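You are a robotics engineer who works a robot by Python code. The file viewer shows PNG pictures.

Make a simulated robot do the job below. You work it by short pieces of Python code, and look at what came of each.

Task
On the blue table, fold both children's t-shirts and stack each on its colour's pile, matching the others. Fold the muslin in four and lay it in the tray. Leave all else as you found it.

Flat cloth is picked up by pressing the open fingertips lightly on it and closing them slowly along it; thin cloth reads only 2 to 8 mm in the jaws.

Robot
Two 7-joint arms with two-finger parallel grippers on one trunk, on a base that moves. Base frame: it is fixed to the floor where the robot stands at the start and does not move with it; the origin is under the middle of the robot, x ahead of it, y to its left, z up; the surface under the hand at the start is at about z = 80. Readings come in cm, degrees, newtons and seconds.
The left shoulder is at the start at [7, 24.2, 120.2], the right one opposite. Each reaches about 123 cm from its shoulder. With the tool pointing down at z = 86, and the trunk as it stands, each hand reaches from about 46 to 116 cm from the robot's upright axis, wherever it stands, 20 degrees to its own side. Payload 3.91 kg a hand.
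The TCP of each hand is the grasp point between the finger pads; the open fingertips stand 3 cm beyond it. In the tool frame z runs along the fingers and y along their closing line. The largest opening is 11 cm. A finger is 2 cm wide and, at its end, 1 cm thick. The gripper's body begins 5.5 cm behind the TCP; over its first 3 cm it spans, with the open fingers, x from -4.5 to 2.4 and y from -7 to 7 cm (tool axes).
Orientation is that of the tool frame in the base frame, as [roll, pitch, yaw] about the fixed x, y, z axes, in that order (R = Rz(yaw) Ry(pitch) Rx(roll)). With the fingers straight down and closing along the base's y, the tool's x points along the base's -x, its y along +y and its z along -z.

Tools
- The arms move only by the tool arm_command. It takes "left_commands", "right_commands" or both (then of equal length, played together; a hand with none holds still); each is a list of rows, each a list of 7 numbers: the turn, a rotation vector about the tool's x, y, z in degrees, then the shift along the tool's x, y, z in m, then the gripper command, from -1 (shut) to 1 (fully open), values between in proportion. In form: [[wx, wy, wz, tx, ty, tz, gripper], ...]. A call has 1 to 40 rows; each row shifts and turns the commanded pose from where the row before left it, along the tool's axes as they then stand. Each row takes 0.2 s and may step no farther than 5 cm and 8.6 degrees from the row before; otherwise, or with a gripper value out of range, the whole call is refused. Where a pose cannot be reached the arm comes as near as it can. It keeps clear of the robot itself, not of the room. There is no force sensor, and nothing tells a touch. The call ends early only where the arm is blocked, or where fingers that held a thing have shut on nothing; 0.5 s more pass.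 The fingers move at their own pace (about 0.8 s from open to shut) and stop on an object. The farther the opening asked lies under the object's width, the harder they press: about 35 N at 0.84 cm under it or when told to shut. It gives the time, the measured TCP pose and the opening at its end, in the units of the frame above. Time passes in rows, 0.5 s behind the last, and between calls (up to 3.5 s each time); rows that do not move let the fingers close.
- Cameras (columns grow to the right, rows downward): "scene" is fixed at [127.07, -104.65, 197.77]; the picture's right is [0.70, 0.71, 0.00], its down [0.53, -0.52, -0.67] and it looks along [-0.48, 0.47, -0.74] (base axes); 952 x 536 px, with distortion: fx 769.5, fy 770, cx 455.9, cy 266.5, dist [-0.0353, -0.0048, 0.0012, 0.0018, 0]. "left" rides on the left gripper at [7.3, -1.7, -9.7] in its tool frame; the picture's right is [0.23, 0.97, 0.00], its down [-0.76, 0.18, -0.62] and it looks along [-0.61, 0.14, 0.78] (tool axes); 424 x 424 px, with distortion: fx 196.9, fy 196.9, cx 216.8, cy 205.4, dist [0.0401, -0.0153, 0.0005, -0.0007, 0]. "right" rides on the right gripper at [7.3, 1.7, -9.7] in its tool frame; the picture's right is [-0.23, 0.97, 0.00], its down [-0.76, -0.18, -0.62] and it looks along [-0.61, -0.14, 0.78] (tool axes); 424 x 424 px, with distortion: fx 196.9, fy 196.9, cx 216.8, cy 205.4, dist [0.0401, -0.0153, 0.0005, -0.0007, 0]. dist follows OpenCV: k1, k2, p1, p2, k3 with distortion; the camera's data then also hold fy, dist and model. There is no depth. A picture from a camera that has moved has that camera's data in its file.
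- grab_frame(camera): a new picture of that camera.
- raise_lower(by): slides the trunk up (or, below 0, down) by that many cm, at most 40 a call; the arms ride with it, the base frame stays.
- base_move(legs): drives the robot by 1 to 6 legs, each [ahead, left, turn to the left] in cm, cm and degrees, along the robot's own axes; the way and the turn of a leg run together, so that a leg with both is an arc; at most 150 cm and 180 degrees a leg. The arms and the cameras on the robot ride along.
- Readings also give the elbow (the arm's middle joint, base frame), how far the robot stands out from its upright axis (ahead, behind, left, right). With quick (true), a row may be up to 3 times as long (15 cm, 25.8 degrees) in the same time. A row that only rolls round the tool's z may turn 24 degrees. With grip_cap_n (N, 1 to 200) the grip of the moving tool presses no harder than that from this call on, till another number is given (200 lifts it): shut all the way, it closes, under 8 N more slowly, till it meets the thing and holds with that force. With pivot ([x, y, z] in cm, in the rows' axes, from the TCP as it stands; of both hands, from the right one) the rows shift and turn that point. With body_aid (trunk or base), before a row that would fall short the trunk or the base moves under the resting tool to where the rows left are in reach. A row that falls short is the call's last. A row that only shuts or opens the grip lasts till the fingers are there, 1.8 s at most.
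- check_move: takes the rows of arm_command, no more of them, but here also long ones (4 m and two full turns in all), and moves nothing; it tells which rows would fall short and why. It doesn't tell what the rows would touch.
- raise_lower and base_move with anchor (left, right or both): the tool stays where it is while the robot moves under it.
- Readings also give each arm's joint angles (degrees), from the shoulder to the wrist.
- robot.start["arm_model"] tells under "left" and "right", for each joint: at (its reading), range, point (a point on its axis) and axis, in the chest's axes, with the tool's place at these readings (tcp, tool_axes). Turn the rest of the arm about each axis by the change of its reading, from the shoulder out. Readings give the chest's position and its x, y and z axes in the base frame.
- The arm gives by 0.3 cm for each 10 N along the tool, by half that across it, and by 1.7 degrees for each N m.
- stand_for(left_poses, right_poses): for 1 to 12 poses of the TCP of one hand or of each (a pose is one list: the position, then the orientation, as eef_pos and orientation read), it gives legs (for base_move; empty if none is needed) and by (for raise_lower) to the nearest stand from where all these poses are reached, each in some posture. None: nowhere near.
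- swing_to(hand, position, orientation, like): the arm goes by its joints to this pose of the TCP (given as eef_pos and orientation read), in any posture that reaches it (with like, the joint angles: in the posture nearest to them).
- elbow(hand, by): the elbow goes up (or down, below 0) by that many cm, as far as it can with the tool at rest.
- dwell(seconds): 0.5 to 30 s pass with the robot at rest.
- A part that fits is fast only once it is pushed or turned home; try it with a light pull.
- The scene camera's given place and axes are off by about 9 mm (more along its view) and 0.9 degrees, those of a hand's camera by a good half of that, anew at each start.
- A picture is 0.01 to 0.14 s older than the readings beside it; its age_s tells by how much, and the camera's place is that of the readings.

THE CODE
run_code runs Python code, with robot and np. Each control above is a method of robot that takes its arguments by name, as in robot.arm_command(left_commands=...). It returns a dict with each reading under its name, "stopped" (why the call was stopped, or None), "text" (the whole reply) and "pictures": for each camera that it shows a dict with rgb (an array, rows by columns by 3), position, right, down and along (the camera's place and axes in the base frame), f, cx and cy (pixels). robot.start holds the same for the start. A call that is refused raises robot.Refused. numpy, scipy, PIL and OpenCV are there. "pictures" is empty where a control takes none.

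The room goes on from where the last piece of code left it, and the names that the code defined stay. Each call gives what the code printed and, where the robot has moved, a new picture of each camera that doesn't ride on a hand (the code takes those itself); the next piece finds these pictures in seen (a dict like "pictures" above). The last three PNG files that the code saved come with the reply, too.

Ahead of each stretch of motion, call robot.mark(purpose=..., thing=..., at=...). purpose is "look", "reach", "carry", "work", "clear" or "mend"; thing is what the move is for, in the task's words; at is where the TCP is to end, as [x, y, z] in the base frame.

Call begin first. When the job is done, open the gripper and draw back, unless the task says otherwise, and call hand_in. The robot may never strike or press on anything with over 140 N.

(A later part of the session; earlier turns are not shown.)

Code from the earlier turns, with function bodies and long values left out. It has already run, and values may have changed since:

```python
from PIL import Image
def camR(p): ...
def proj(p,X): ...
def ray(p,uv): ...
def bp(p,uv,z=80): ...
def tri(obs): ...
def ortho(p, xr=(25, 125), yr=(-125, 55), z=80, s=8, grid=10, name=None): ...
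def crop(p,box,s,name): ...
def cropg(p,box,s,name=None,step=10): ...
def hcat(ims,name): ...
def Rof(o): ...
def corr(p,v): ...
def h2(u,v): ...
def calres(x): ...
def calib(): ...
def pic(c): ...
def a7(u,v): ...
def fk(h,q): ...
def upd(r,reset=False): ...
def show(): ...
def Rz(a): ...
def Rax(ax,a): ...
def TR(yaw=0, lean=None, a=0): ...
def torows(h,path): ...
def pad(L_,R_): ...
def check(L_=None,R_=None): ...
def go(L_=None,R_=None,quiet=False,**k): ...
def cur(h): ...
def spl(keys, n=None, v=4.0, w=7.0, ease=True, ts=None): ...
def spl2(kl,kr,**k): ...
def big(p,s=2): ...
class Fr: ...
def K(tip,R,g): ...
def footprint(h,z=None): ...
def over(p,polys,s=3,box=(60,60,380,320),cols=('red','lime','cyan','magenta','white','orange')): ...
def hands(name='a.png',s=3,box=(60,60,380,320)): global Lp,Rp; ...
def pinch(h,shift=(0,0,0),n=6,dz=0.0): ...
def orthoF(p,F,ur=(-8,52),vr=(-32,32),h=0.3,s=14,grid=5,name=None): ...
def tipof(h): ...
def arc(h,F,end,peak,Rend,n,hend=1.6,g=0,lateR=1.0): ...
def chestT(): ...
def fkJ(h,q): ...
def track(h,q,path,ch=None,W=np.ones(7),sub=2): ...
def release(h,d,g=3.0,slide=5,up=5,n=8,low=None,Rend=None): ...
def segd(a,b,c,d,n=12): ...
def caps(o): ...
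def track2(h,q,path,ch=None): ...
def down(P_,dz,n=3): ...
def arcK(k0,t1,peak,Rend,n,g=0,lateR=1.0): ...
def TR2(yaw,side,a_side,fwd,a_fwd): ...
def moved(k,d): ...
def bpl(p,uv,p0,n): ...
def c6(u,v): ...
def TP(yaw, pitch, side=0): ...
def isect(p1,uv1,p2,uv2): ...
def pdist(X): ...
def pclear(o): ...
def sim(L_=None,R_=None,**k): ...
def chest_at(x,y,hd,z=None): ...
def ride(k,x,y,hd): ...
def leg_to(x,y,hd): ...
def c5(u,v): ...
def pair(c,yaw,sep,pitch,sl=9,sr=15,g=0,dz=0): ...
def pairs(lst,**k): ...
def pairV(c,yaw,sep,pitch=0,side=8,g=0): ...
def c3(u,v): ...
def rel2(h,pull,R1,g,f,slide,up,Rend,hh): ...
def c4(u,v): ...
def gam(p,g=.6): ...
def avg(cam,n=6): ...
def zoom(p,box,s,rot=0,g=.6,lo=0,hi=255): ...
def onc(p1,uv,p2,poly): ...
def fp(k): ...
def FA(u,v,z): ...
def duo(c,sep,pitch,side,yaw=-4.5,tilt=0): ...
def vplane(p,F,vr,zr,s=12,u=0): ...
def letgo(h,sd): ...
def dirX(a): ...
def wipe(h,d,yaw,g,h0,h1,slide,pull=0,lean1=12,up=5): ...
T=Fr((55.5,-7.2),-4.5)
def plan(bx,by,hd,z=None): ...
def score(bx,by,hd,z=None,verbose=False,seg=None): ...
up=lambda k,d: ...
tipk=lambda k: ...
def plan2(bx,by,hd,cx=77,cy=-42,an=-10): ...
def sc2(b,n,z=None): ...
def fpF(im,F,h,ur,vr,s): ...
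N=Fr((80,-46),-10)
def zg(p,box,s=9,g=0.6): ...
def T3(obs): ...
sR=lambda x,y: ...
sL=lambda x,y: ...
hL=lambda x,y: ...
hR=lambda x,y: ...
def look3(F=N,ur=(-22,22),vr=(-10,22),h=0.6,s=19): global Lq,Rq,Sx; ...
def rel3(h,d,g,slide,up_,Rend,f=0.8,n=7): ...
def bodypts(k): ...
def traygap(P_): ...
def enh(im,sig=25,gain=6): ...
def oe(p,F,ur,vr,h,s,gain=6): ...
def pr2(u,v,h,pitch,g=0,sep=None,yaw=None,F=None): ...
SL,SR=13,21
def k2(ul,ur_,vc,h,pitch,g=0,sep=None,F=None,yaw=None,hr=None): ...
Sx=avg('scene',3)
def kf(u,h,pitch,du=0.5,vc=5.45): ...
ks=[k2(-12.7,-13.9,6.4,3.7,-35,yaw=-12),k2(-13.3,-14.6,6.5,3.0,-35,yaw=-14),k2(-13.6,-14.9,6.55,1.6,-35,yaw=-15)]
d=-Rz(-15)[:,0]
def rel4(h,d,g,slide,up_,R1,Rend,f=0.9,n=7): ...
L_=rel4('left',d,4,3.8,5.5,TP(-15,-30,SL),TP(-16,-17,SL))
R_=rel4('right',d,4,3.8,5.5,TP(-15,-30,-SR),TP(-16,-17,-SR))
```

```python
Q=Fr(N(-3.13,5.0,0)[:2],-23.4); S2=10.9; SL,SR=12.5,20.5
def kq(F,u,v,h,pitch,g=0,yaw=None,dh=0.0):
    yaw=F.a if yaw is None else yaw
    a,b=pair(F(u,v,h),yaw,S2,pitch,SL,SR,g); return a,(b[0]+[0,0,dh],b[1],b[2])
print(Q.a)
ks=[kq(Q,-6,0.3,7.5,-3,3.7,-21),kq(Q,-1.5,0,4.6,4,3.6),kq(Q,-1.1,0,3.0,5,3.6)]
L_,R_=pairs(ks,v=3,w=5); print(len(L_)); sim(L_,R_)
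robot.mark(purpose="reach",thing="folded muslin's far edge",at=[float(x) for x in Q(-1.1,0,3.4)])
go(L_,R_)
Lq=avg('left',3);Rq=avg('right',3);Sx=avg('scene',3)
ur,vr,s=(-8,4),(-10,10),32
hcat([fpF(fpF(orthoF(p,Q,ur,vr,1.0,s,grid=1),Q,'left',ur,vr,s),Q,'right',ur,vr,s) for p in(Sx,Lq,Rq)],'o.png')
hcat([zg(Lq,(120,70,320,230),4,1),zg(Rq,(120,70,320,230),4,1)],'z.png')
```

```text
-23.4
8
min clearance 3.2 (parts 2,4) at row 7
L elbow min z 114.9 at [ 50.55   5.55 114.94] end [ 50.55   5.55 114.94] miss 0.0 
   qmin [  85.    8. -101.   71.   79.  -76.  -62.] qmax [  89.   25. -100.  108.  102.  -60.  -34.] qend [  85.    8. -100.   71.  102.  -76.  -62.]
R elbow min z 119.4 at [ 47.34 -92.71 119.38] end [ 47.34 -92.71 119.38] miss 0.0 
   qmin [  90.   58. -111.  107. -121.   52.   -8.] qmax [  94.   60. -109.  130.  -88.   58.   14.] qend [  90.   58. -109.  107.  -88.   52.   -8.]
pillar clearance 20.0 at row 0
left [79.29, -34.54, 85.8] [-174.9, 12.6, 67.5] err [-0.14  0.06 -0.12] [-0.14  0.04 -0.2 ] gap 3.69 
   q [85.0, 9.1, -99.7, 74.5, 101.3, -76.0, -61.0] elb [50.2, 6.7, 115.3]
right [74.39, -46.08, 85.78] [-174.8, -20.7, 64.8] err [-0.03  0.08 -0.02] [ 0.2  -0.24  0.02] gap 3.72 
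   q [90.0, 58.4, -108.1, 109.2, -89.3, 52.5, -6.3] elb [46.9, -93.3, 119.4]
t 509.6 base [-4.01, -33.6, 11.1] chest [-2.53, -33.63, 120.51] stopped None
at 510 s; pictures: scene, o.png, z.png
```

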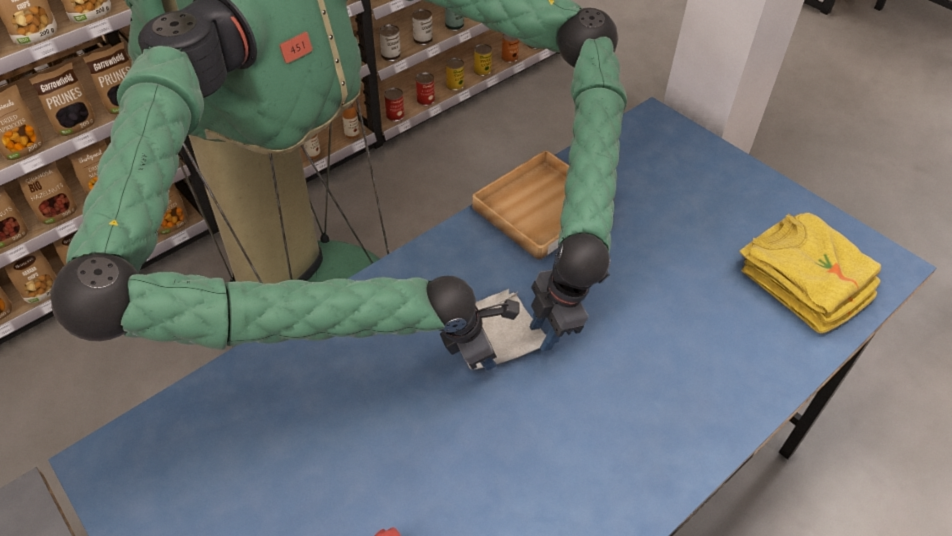

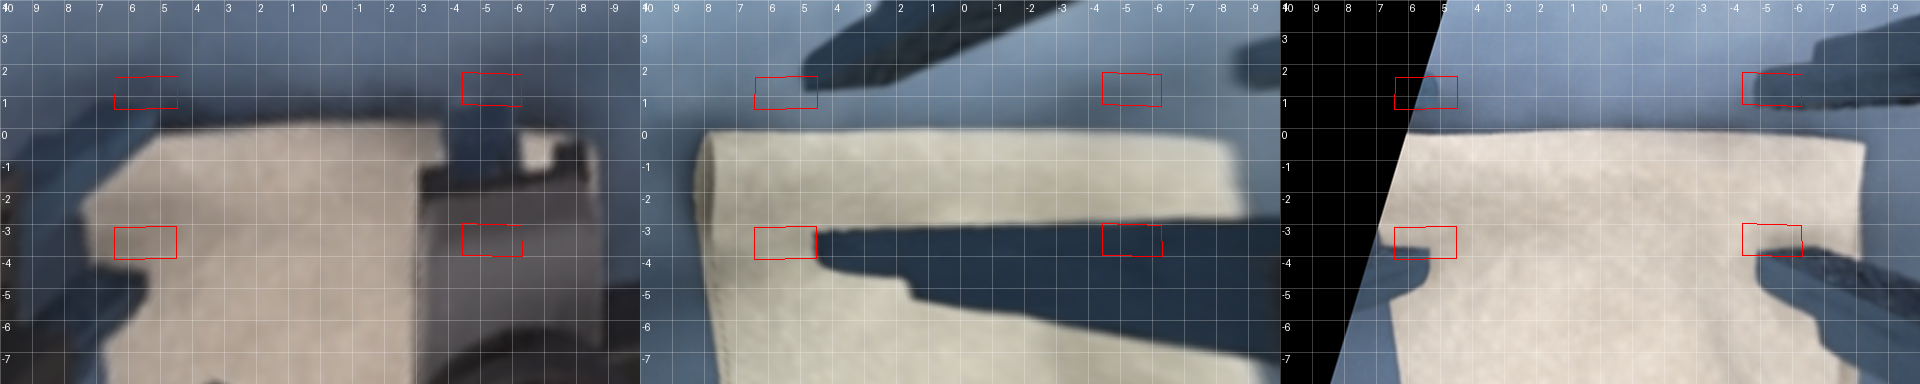

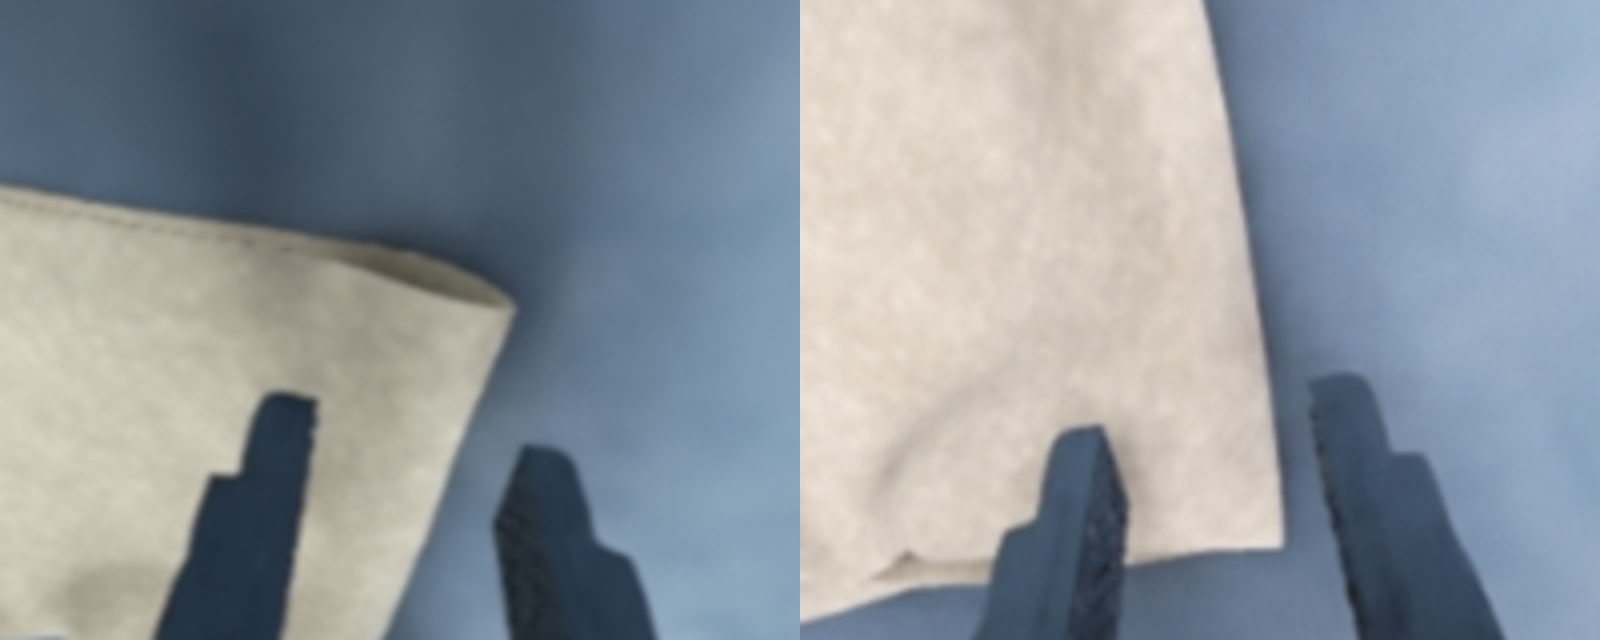

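```python
L_,R_=pairs([kq(Q,-1.15,0,0.42,5,3.6,dh=0.07)],n=4); go(L_,R_)
go(pinch('left',-1.5*Q.u,n=5),pinch('right',-1.5*Q.u,n=5))
Lq=avg('left',3);Rq=avg('right',3);Sx=avg('scene',3)
hcat([zg(Lq,(120,70,320,250),4,1),zg(Rq,(120,70,320,250),4,1)],'z.png')
zg(Sx,(420,270,600,400),7,1).save('s.png')
```

```text
left [79.29, -34.56, 83.33] [-175.1, 12.6, 67.5] err [-0.1   0.02 -0.01] [-0.22 -0.14 -0.16] gap 3.65 
   q [83.9, 8.6, -100.8, 73.5, 100.8, -74.5, -61.7] elb [50.2, 6.3, 114.1]
right [74.4, -46.06, 83.32] [-174.9, -20.7, 64.8] err [0.03 0.08 0.03] [ 0.16 -0.32 -0.02] gap 3.72 
   q [88.1, 57.7, -108.5, 108.2, -90.7, 50.8, -6.3] elb [47.2, -92.9, 118.4]
t 510.7 base [-4.01, -33.6, 11.1] chest [-2.58, -33.64, 120.53] stopped None
left [77.91, -33.98, 83.28] [-174.7, 12.5, 67.6] err [-0.1   0.   -0.06] [ 0.02  0.18 -0.15] gap 1.06 
   q [83.9, 10.0, -100.9, 76.2, 100.2, -74.4, -60.2] elb [49.8, 7.6, 114.2]
right [73.03, -45.46, 83.29] [-174.6, -20.6, 64.6] err [0.03 0.08 0.  ] [ 0.19 -0.02 -0.11] gap 0.74 
   q [88.0, 58.0, -108.5, 109.9, -91.9, 50.8, -4.3] elb [47.1, -93.1, 118.3]
t 512.6 base [-4.01, -33.6, 11.1] chest [-2.57, -33.64, 120.51] stopped None
at 513 s; pictures: scene, z.png, s.png
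```

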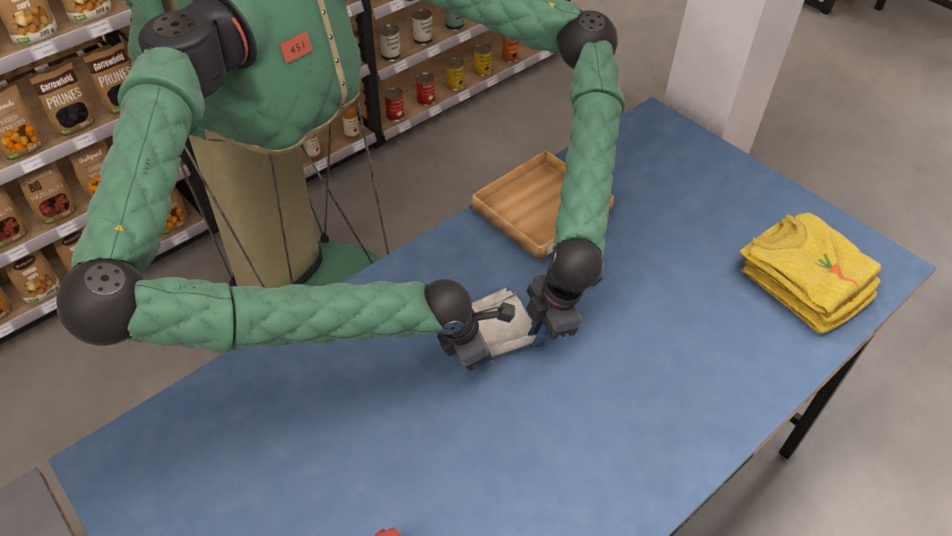

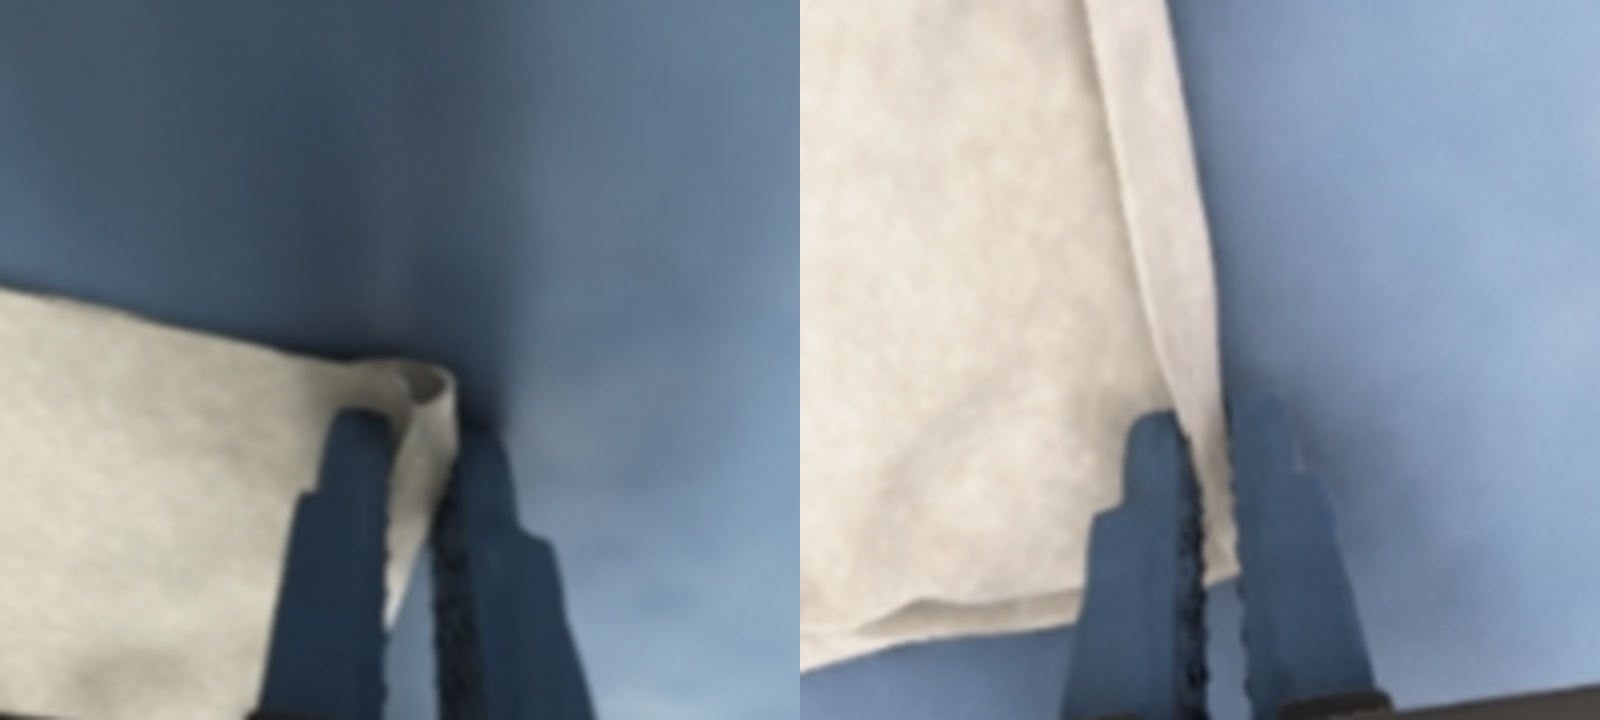

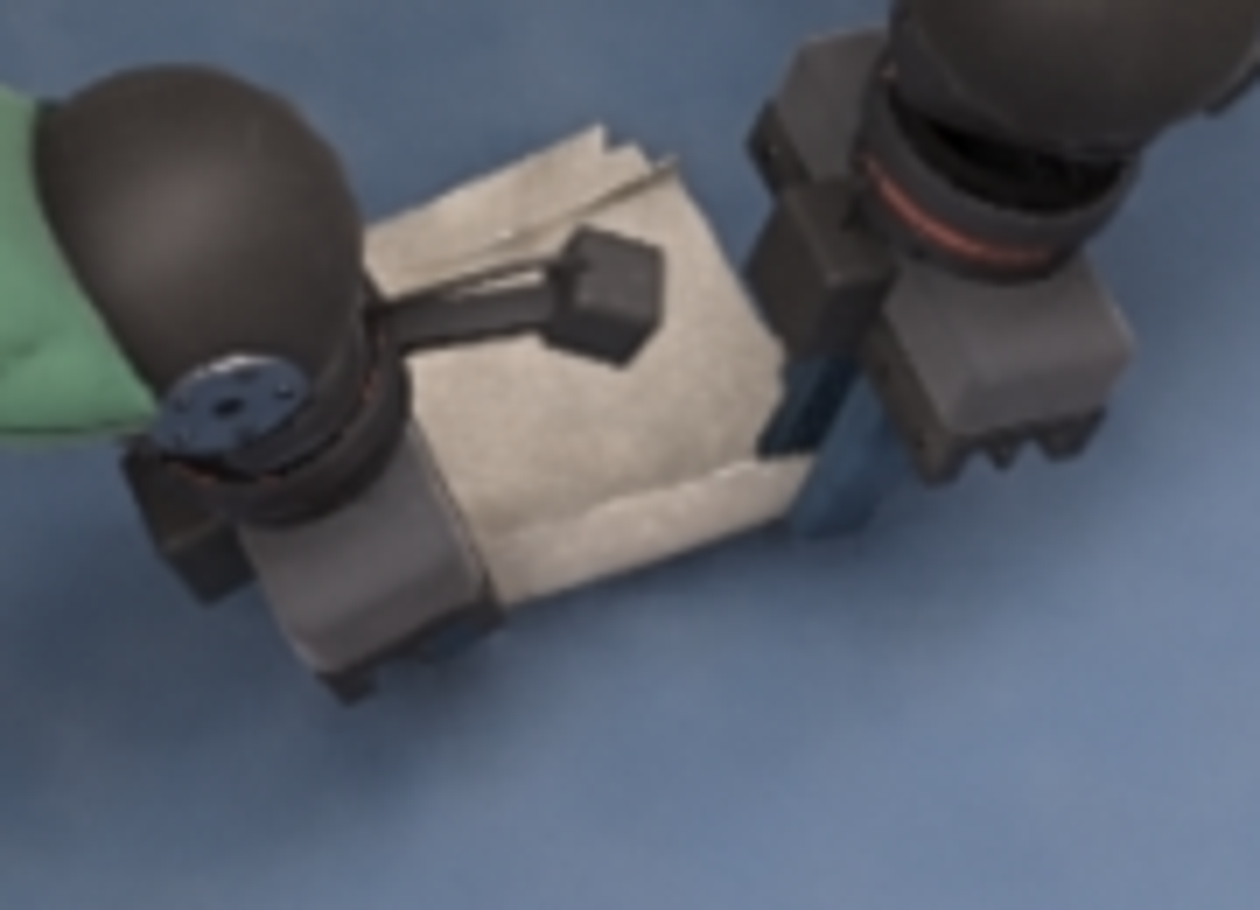

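```python
T2=Fr(T(-0.1,0,0)[:2],-3.8)
robot.mark(purpose="carry",thing="folded muslin to the tray",at=[float(x) for x in T2(4.5,0,5)])
L_,R_=pairs([kq(Q,-2.9,0,3,6),kq(Q,-4.5,0.3,8,7)],v=1.8); print(len(L_))
go(L_,R_)
Lq=avg('left',3);Rq=avg('right',3);Sx=avg('scene',3)
hcat([zg(Lq,(100,50,320,250),4,1),zg(Rq,(100,50,320,250),4,1)],'z.png')
zg(Sx,(420,260,600,390),7,1).save('s.png')
```

```text
6
left [76.48, -33.06, 90.76] [-172.6, 12.6, 68.0] err [-0.04 -0.05 -0.15] [-0.1   0.28 -0.2 ] gap 0.93 
   q [88.6, 12.1, -99.3, 80.6, 104.5, -79.0, -58.0] elb [49.5, 9.5, 118.5]
right [71.55, -44.53, 90.68] [-172.5, -20.6, 63.7] err [ 0.04  0.04 -0.11] [ 0.25 -0.09 -0.28] gap 0.25 
   q [93.1, 59.4, -106.6, 113.7, -86.6, 55.9, -2.8] elb [46.2, -94.0, 121.1]
t 514.3 base [-4.01, -33.6, 11.1] chest [-2.52, -33.66, 120.39] stopped None
at 514 s; pictures: scene, z.png, s.png
```

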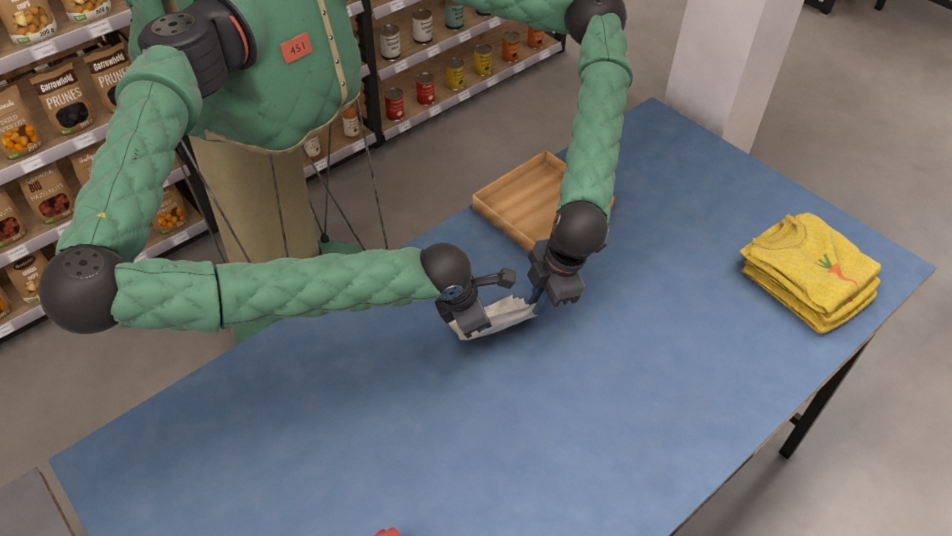

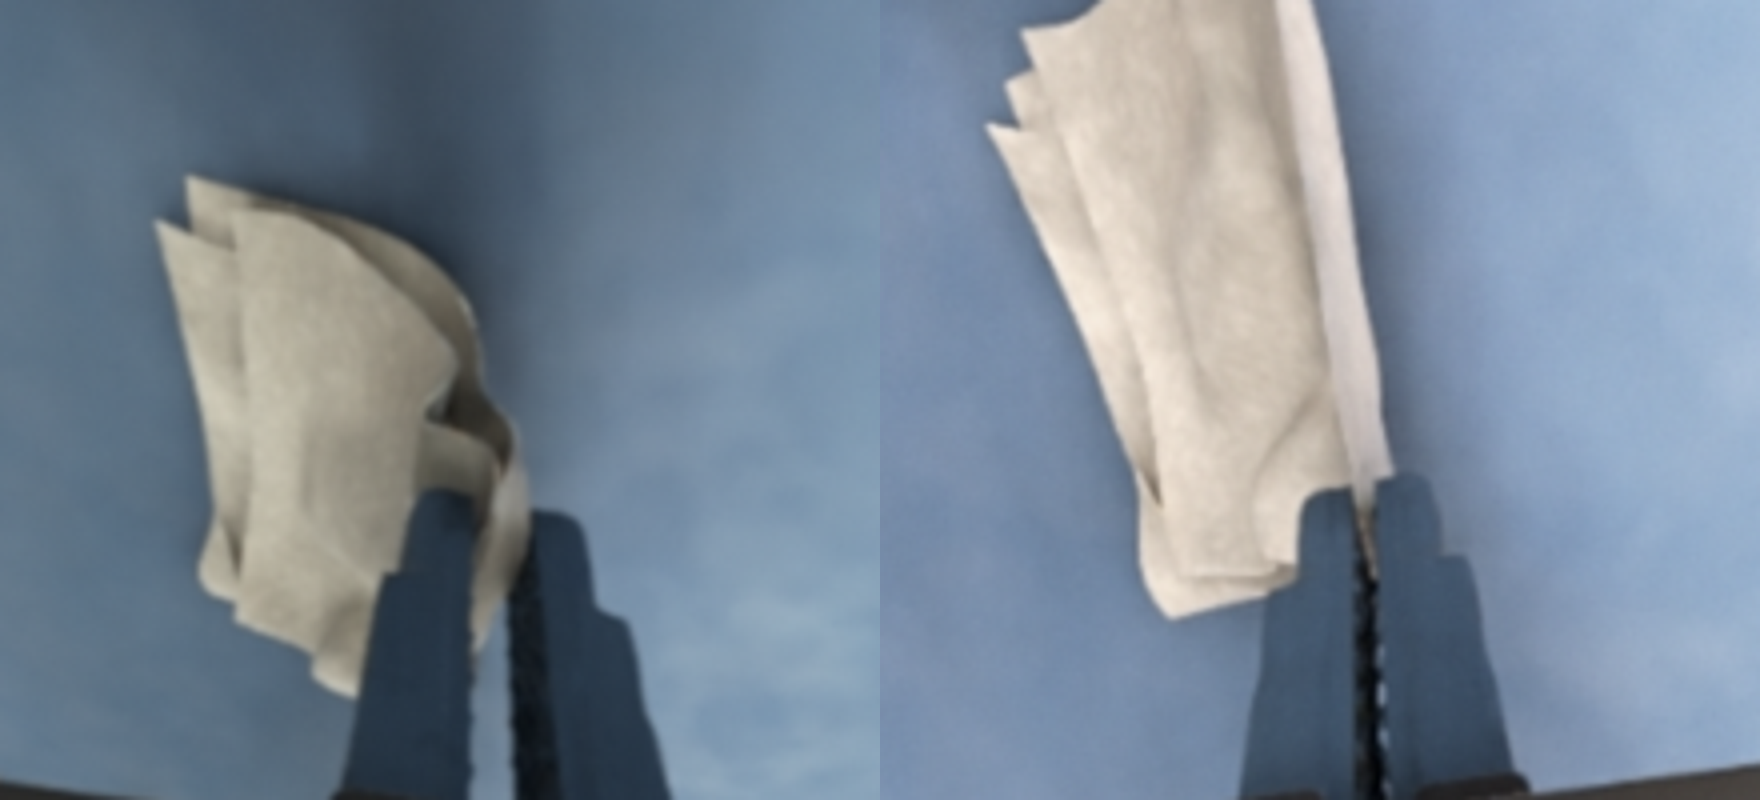

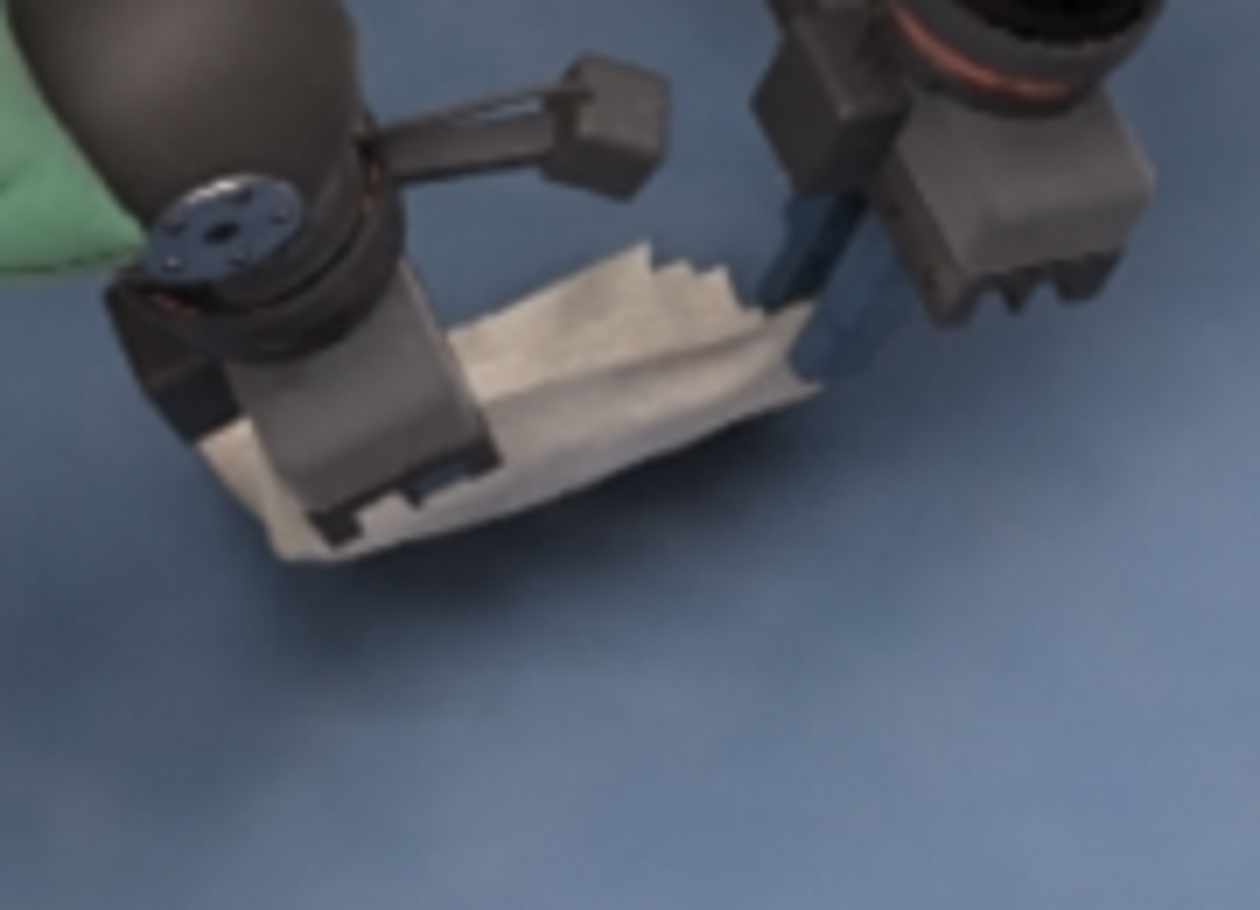

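```python
c1=Q(-7,2.5,14.5); c2=(Q(-7,2.5,19)*.55+T2(-5,0,19)*.45)
ks=[pair(c1,-21,S2,7,SL,SR),pair(c2,-13,S2,7,SL,SR),pair(T2(-5,0,17.5),-6,S2,7,SL,SR)]
L_,R_=pairs(ks,v=2.3,w=4); print(len(L_)); sim(L_,R_); check(L_,R_)
print([(np.round(T2.inv((tipk(a)+tipk(b))/2),0).tolist(),round((tipk(a)[2])-80)) for a,b in zip(L_[::2],R_[::2])])
```

```text
25
min clearance 3.2 (parts 2,4) at row 8
L elbow min z 118.2 at [ 49.94   8.88 118.17] end [ 21.48  40.7  123.58] miss 0.0 
   qmin [  88.   11. -100.   79.  104.  -81.  -59.] qmax [ 97.  58. -97. 122. 108. -79. -43.] qend [  97.   58. -100.  122.  104.  -80.  -44.]
R elbow min z 120.8 at [ 46.78 -93.66 120.82] end [ 60.14 -68.72 126.82] miss 0.0 
   qmin [  93.   28. -107.  112.  -89.   56.   -4.] qmax [  99.   59. -102.  123.  -82.   62.   22.] qend [  98.   28. -102.  123.  -89.   58.   22.]
pillar clearance 14.6 at row 15
left 25 rows; max step 0.025 1.0
right 25 rows; max step 0.023 1.0
every row is in reach
[([20.0, -30.0], 8), ([20.0, -29.0], 10), ([19.0, -28.0], 14), ([18.0, -25.0], 16), ([15.0, -22.0], 17), ([12.0, -19.0], 18), ([9.0, -16.0], 19), ([6.0, -13.0], 19), ([3.0, -9.0], 19), ([0.0, -6.0], 19), ([-2.0, -3.0], 18), ([-4.0, -1.0], 18), ([-5.0, -0.0], 18)]
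at 514 s; pictures: scene
```

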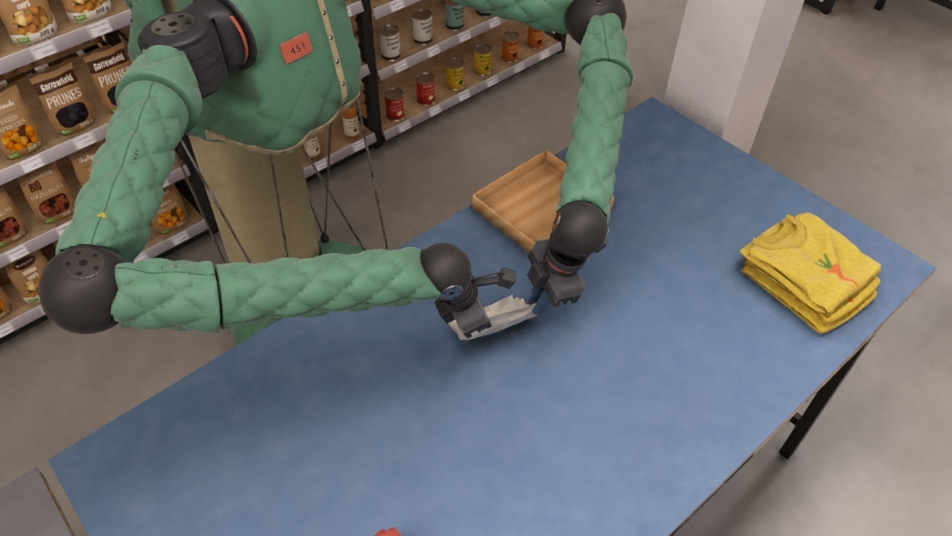

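```python
c1=Q(-6.3,1.5,16); c2=(Q(-7,2.5,20.5)*.6+T2(-5,0,20.5)*.4)
ks=[pair(c1,-21.5,S2,7,SL,SR),pair(c2,-14,S2,7,SL,SR),pair(T2(-4.5,0,18.5),-6,S2,7,SL,SR)]
L_,R_=pairs(ks,v=2.3,w=4); print(len(L_))
go(L_,R_)
Lq=avg('left',3);Rq=avg('right',3);Sx=avg('scene',3)
hcat([Image.fromarray(Lq['rgb']).resize((848,848),Image.BICUBIC),Image.fromarray(Rq['rgb']).resize((848,848),Image.BICUBIC)],'h.png')
zg(Sx,(440,100,640,280),6,1).save('s.png')
```

```text
26
left [51.8, -0.67, 101.23] [-172.6, 12.3, 85.7] err [-0.1   0.2  -0.18] [0.12 0.22 0.1 ] gap 0.93 
   q [97.3, 57.8, -98.8, 123.1, 105.0, -81.2, -42.7] elb [21.2, 40.7, 124.0]
right [50.56, -13.08, 101.22] [-172.5, -20.2, 81.2] err [-0.01  0.31 -0.07] [-0.13  0.05 -0.18] gap 0.27 
   q [99.9, 28.5, -101.6, 123.2, -88.1, 58.0, 22.6] elb [59.7, -68.8, 128.3]
t 520.0 base [-4.01, -33.6, 11.1] chest [-2.79, -33.03, 120.49] stopped None
at 520 s; pictures: scene, h.png, s.png
```

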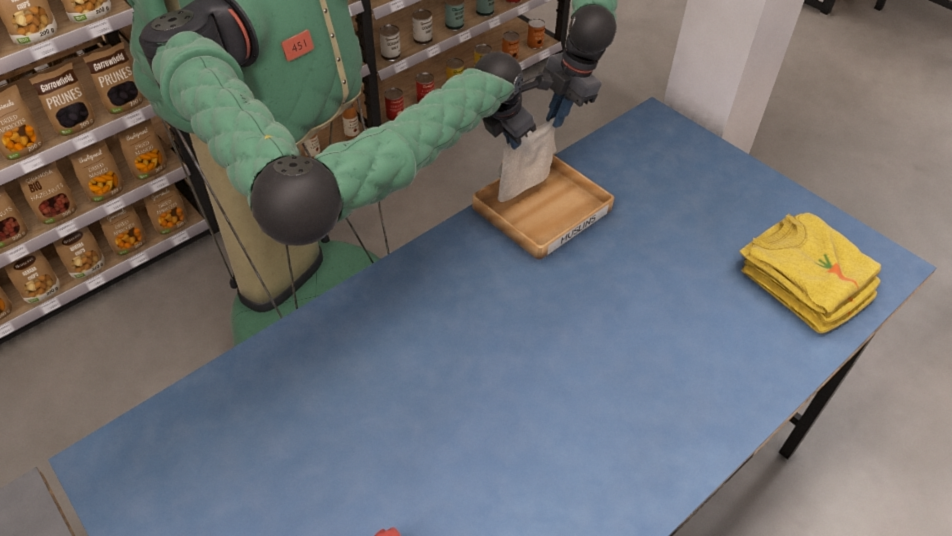

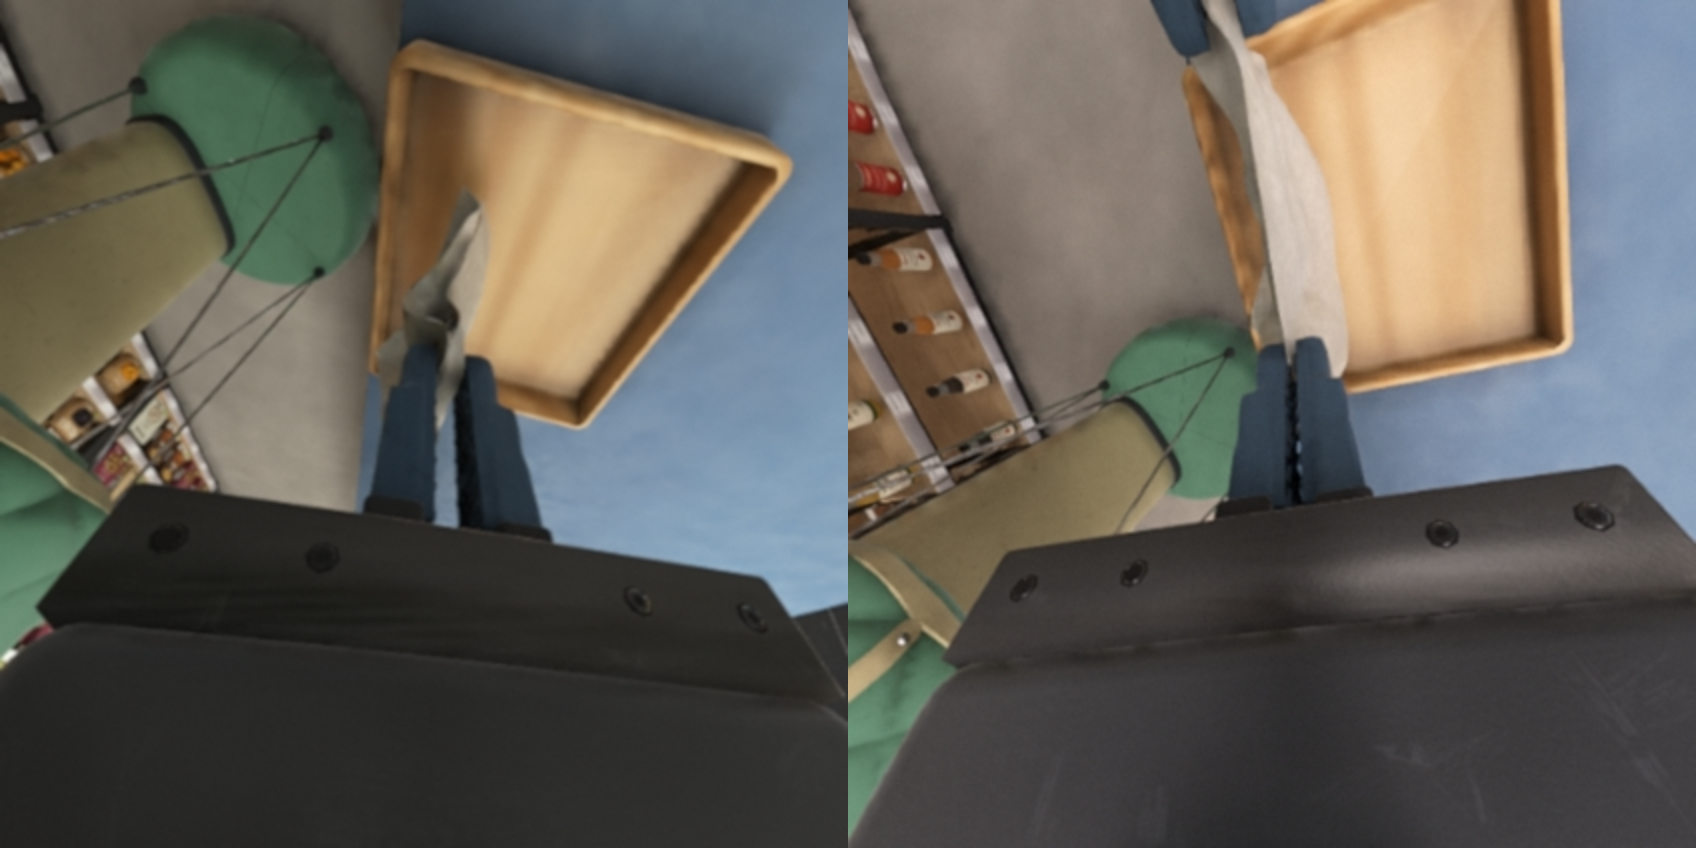

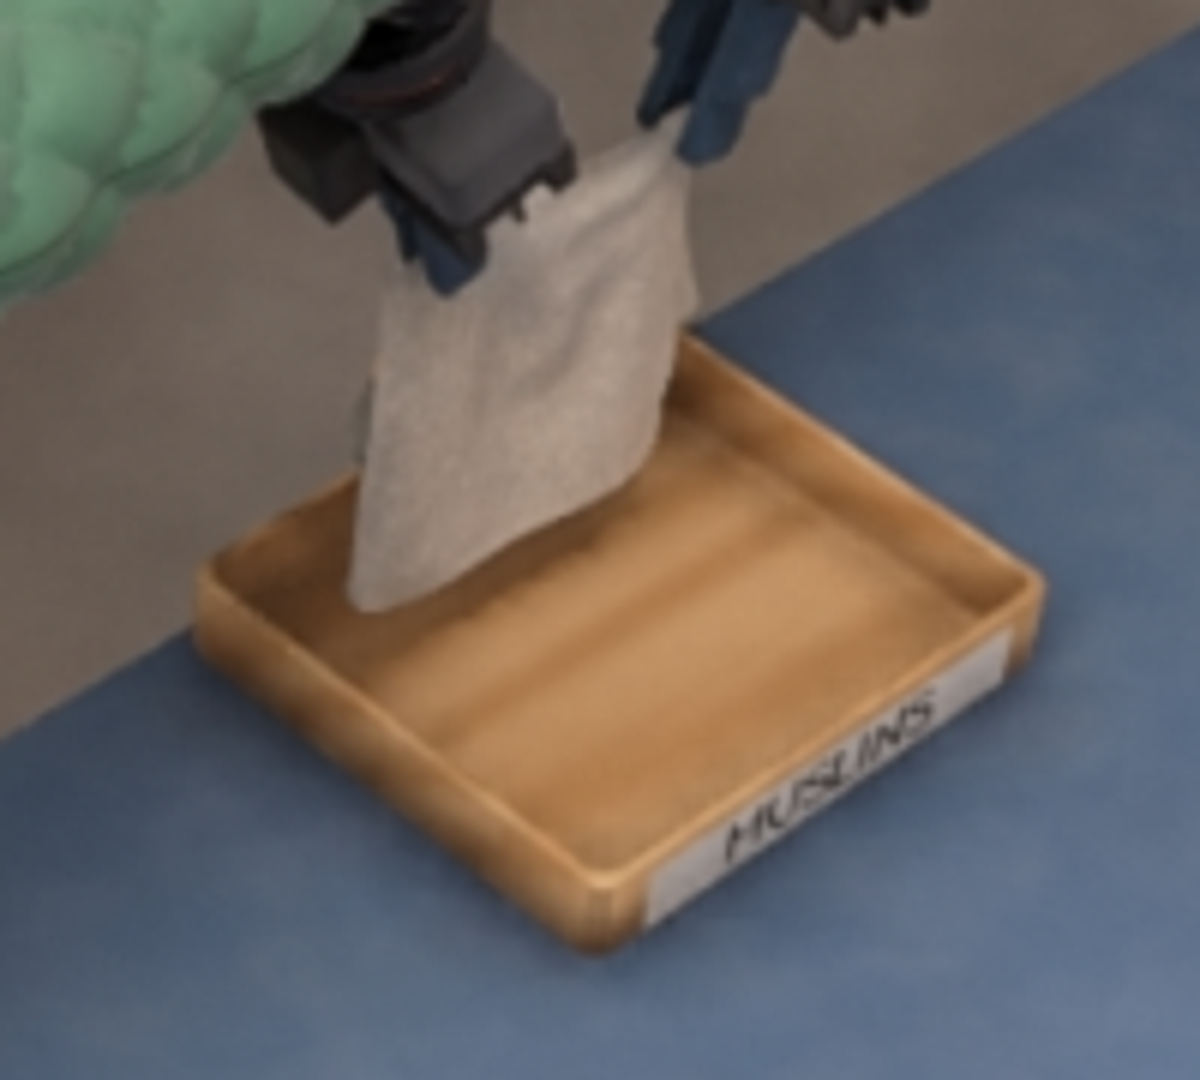

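```python
def TT(obs):
    x,e=tri(obs); return np.round(T2.inv(x),1),round(x[2]-80,1),np.round(e,2)
s6=lambda x,y:(440+x/6-.5,100+y/6-.5); l2=lambda x,y:(x/2-.5,y/2-.5); r2=lambda x,y:((x-848)/2-.5,y/2-.5)
print('tail right',TT([(Sx,s6(358,606)),(Rq,r2(1342,375))]))
for s in[(655,445),(662,410),(640,465)]: print('tail left',TT([(Sx,s6(*s)),(Lq,l2(467,187))]))
print('rim far-left',TT([(Sx,s6(1040,578)),(Lq,l2(788,163))]))
print('rim far-right',TT([(Sx,s6(603,890)),(Lq,l2(581,427)),(Rq,r2(1568,348))]))
print('floor far-left',TT([(Sx,s6(975,612)),(Lq,l2(738,160))]))
hcat([orthoF(p,T2,(-14,14),(-14,14),4,22,grid=2) for p in(Sx,Lq,Rq)],'o.png')
hcat([zg(Lq,(165,70,285,230),6,.7),zg(Rq,(150,0,270,200),5,.8)],'z.png')
```

```text
tail right (array([-4.4, -9. ]), np.float64(5.2), array([0.25, 0.25]))
tail left (array([-5.3,  6.5]), np.float64(3.2), array([0.51, 0.51]))
tail left (array([-5.3,  7. ]), np.float64(4.6), array([0.38, 0.38]))
tail left (array([-5.4,  6.1]), np.float64(2.3), array([0.4, 0.4]))
rim far-left (array([ 9.6, 11.4]), np.float64(3.8), array([0.08, 0.08]))
rim far-right (array([  9.9, -10.9]), np.float64(3.6), array([0.1 , 0.09, 0.07]))
floor far-left (array([ 8.2, 10.5]), np.float64(1.7), array([0.18, 0.18]))
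at 520 s; pictures: o.png, z.png
```

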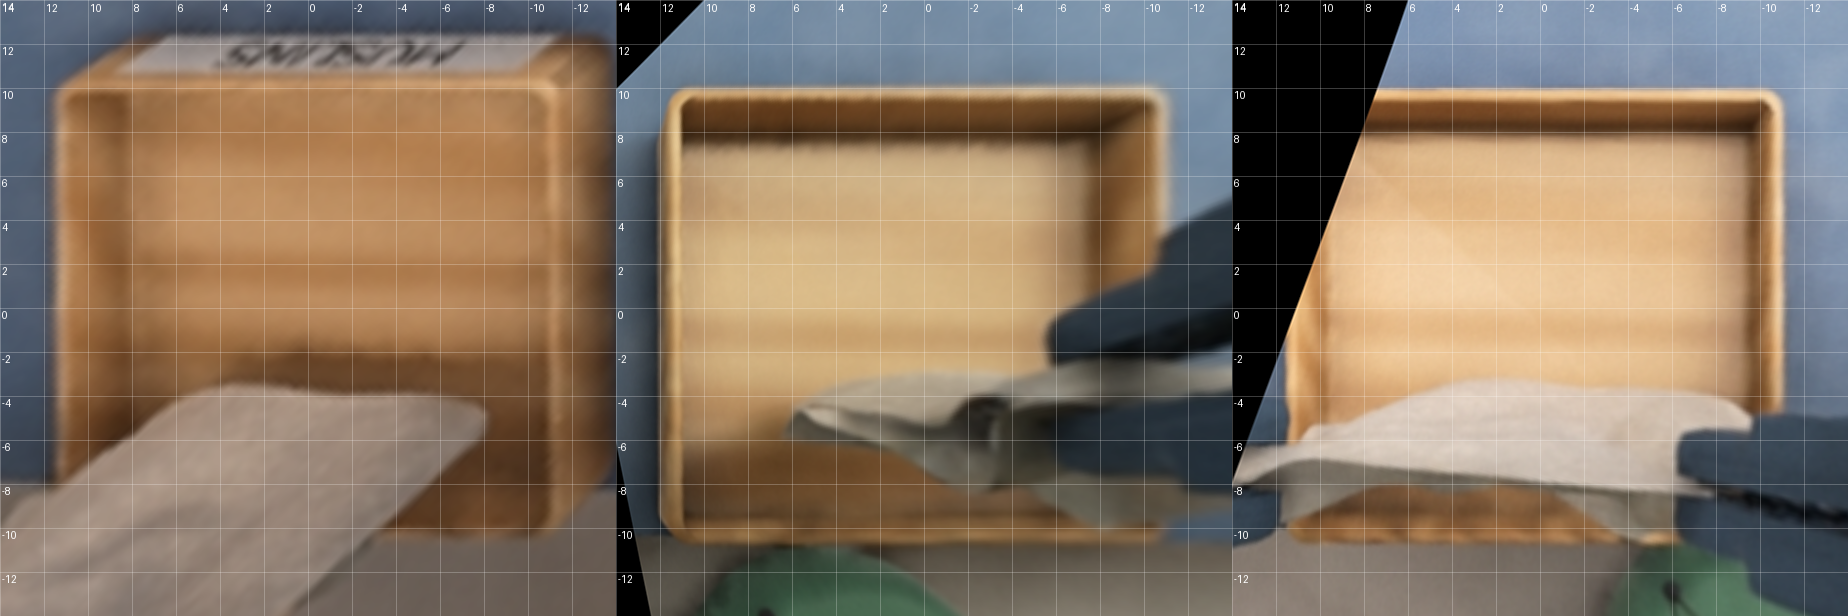

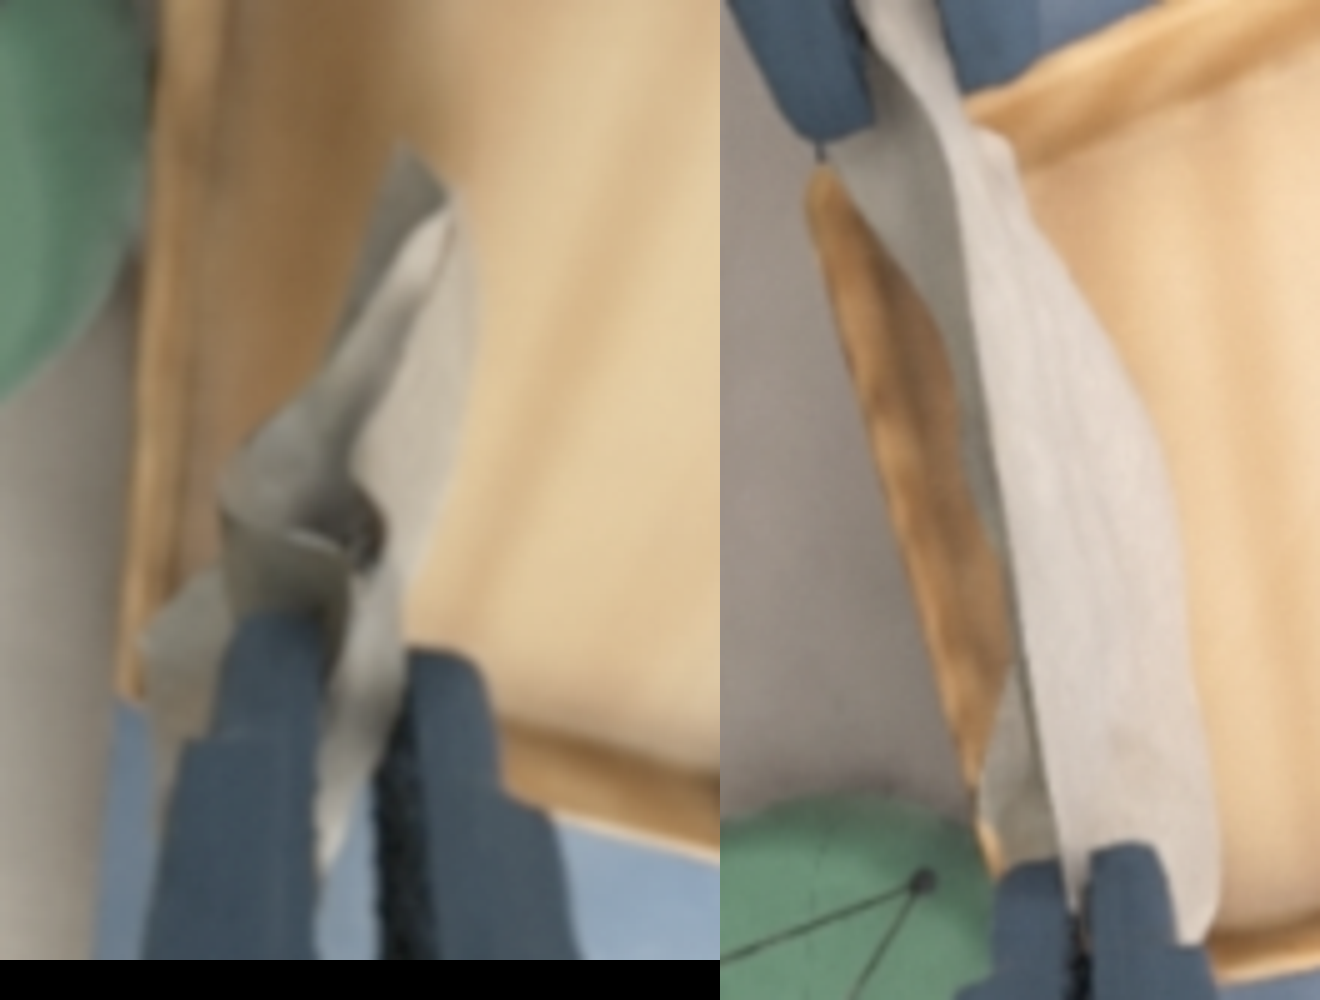

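```python
def handpts(k,g=None):
    p,R,g0=k; g=max(g0,1.0) if g is None else g
    P_=[(a,b,c) for a in np.linspace(-4.5,2.4,6) for b in np.linspace(-7,7,15) for c in(-5.5,-7,-8.5)]
    for c in np.linspace(3,-5.5,12):
        th=1.0 if c>1 else 1.5+(1-c)*0.12
        P_+=[(a,s*(g/2+t),c) for a in(-1.1,1.1) for s in(-1,1) for t in(0,th)]
    P_+=[(a,b,c) for a in(6,9.8) for b in(-4,0,4) for c in(-7.5,-12)]
    return p+np.array(P_)@R.T
def wallgap(P_):
    m=[]
    for k in P_:
        X=handpts(k); d=X-T2(-0.2,0.25,0); u=np.abs(d@T2.u); v=np.abs(d@T2.v); z=X[:,2]-84.0
        ins=np.minimum(9.7-u,10.8-v); out=np.hypot(np.maximum(u-10.4,0),np.maximum(v-11.5,0))
        dh=np.maximum(np.maximum(ins,0),out); m.append(np.hypot(dh,np.maximum(z,0)).min())
    return np.round(min(m),1),int(np.argmin(m))
ks=[pair(T2(u,0.6,h),-5.5,S2,pt,SL,SR) for u,h,pt in[(-6.6,15.6,7),(-6.0,13.9,8),(-2.7,10.9,12),(1.2,6.9,17),(3.8,3.8,20),(4.4,2.7,20)]]
L_,R_=pairs(ks,v=1.6,w=4); print(len(L_)); sim(L_,R_); check(L_,R_); print(wallgap(L_),wallgap(R_))
```

```text
17
min clearance 3.2 (parts 2,4) at row 16
L elbow min z 116.8 at [ 32.16  34.48 116.8 ] end [ 32.16  34.48 116.8 ] miss 0.0 
   qmin [  86.   44. -104.  100.  102.  -82.  -52.] qmax [ 97.  59. -99. 124. 107. -79. -43.] qend [  86.   44. -104.  100.  107.  -82.  -52.]
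R elbow min z 115.4 at [ 59.86 -68.58 115.35] end [ 59.86 -68.58 115.35] miss 0.0 
   qmin [  85.   28. -104.  104.  -91.   54.   -3.] qmax [  99.   29. -102.  124.  -77.   58.   24.] qend [  85.   29. -104.  104.  -77.   55.   -3.]
pillar clearance 14.9 at row 16
left 17 rows; max step 0.016 1.3
right 17 rows; max step 0.016 1.3
every row is in reach
(np.float64(2.0), 16) (np.float64(2.4), 16)
at 520 s; pictures: scene
```

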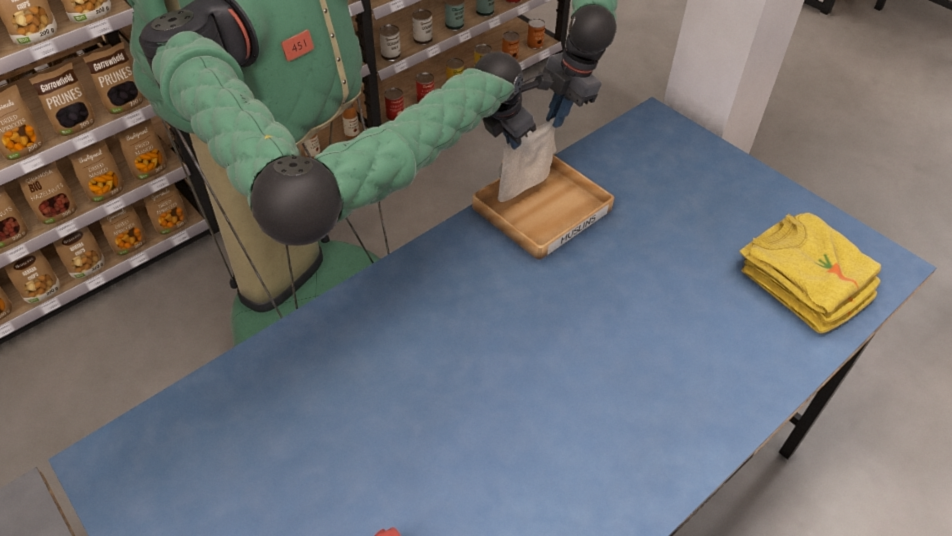

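```python
robot.mark(purpose="carry",thing="folded muslin into the tray",at=[float(x) for x in T2(5.4,0.6,5.5)])
go(L_,R_)
Lq=avg('left',3);Rq=avg('right',3);Sx=avg('scene',3)
hcat([Image.fromarray(Lq['rgb']).resize((848,848),Image.BICUBIC),Image.fromarray(Rq['rgb']).resize((848,848),Image.BICUBIC)],'h.png')
hcat([orthoF(p,T2,(-14,14),(-14,14),1.3,22,grid=2) for p in(Sx,Lq,Rq)],'o.png')
zg(Sx,(450,120,650,280),6,1).save('s.png')
```

```text
left [61.36, -0.87, 85.41] [-159.6, 11.7, 88.8] err [-0.05  0.04 -0.04] [ 0.03 -0.05 -0.03] gap 0.93 
   q [87.1, 45.2, -104.4, 101.8, 106.7, -81.6, -51.4] elb [31.4, 34.6, 117.6]
right [60.22, -13.18, 85.33] [-159.0, -19.3, 77.5] err [ 0.06  0.27 -0.01] [ 0.04 -0.24  0.21] gap 0.27 
   q [85.5, 28.6, -103.8, 105.1, -78.0, 54.3, -1.0] elb [60.1, -68.9, 115.71]
t 525.0 base [-4.01, -33.6, 11.1] chest [-2.63, -33.07, 120.44] stopped None
at 525 s; pictures: scene, h.png, o.png, s.png
```

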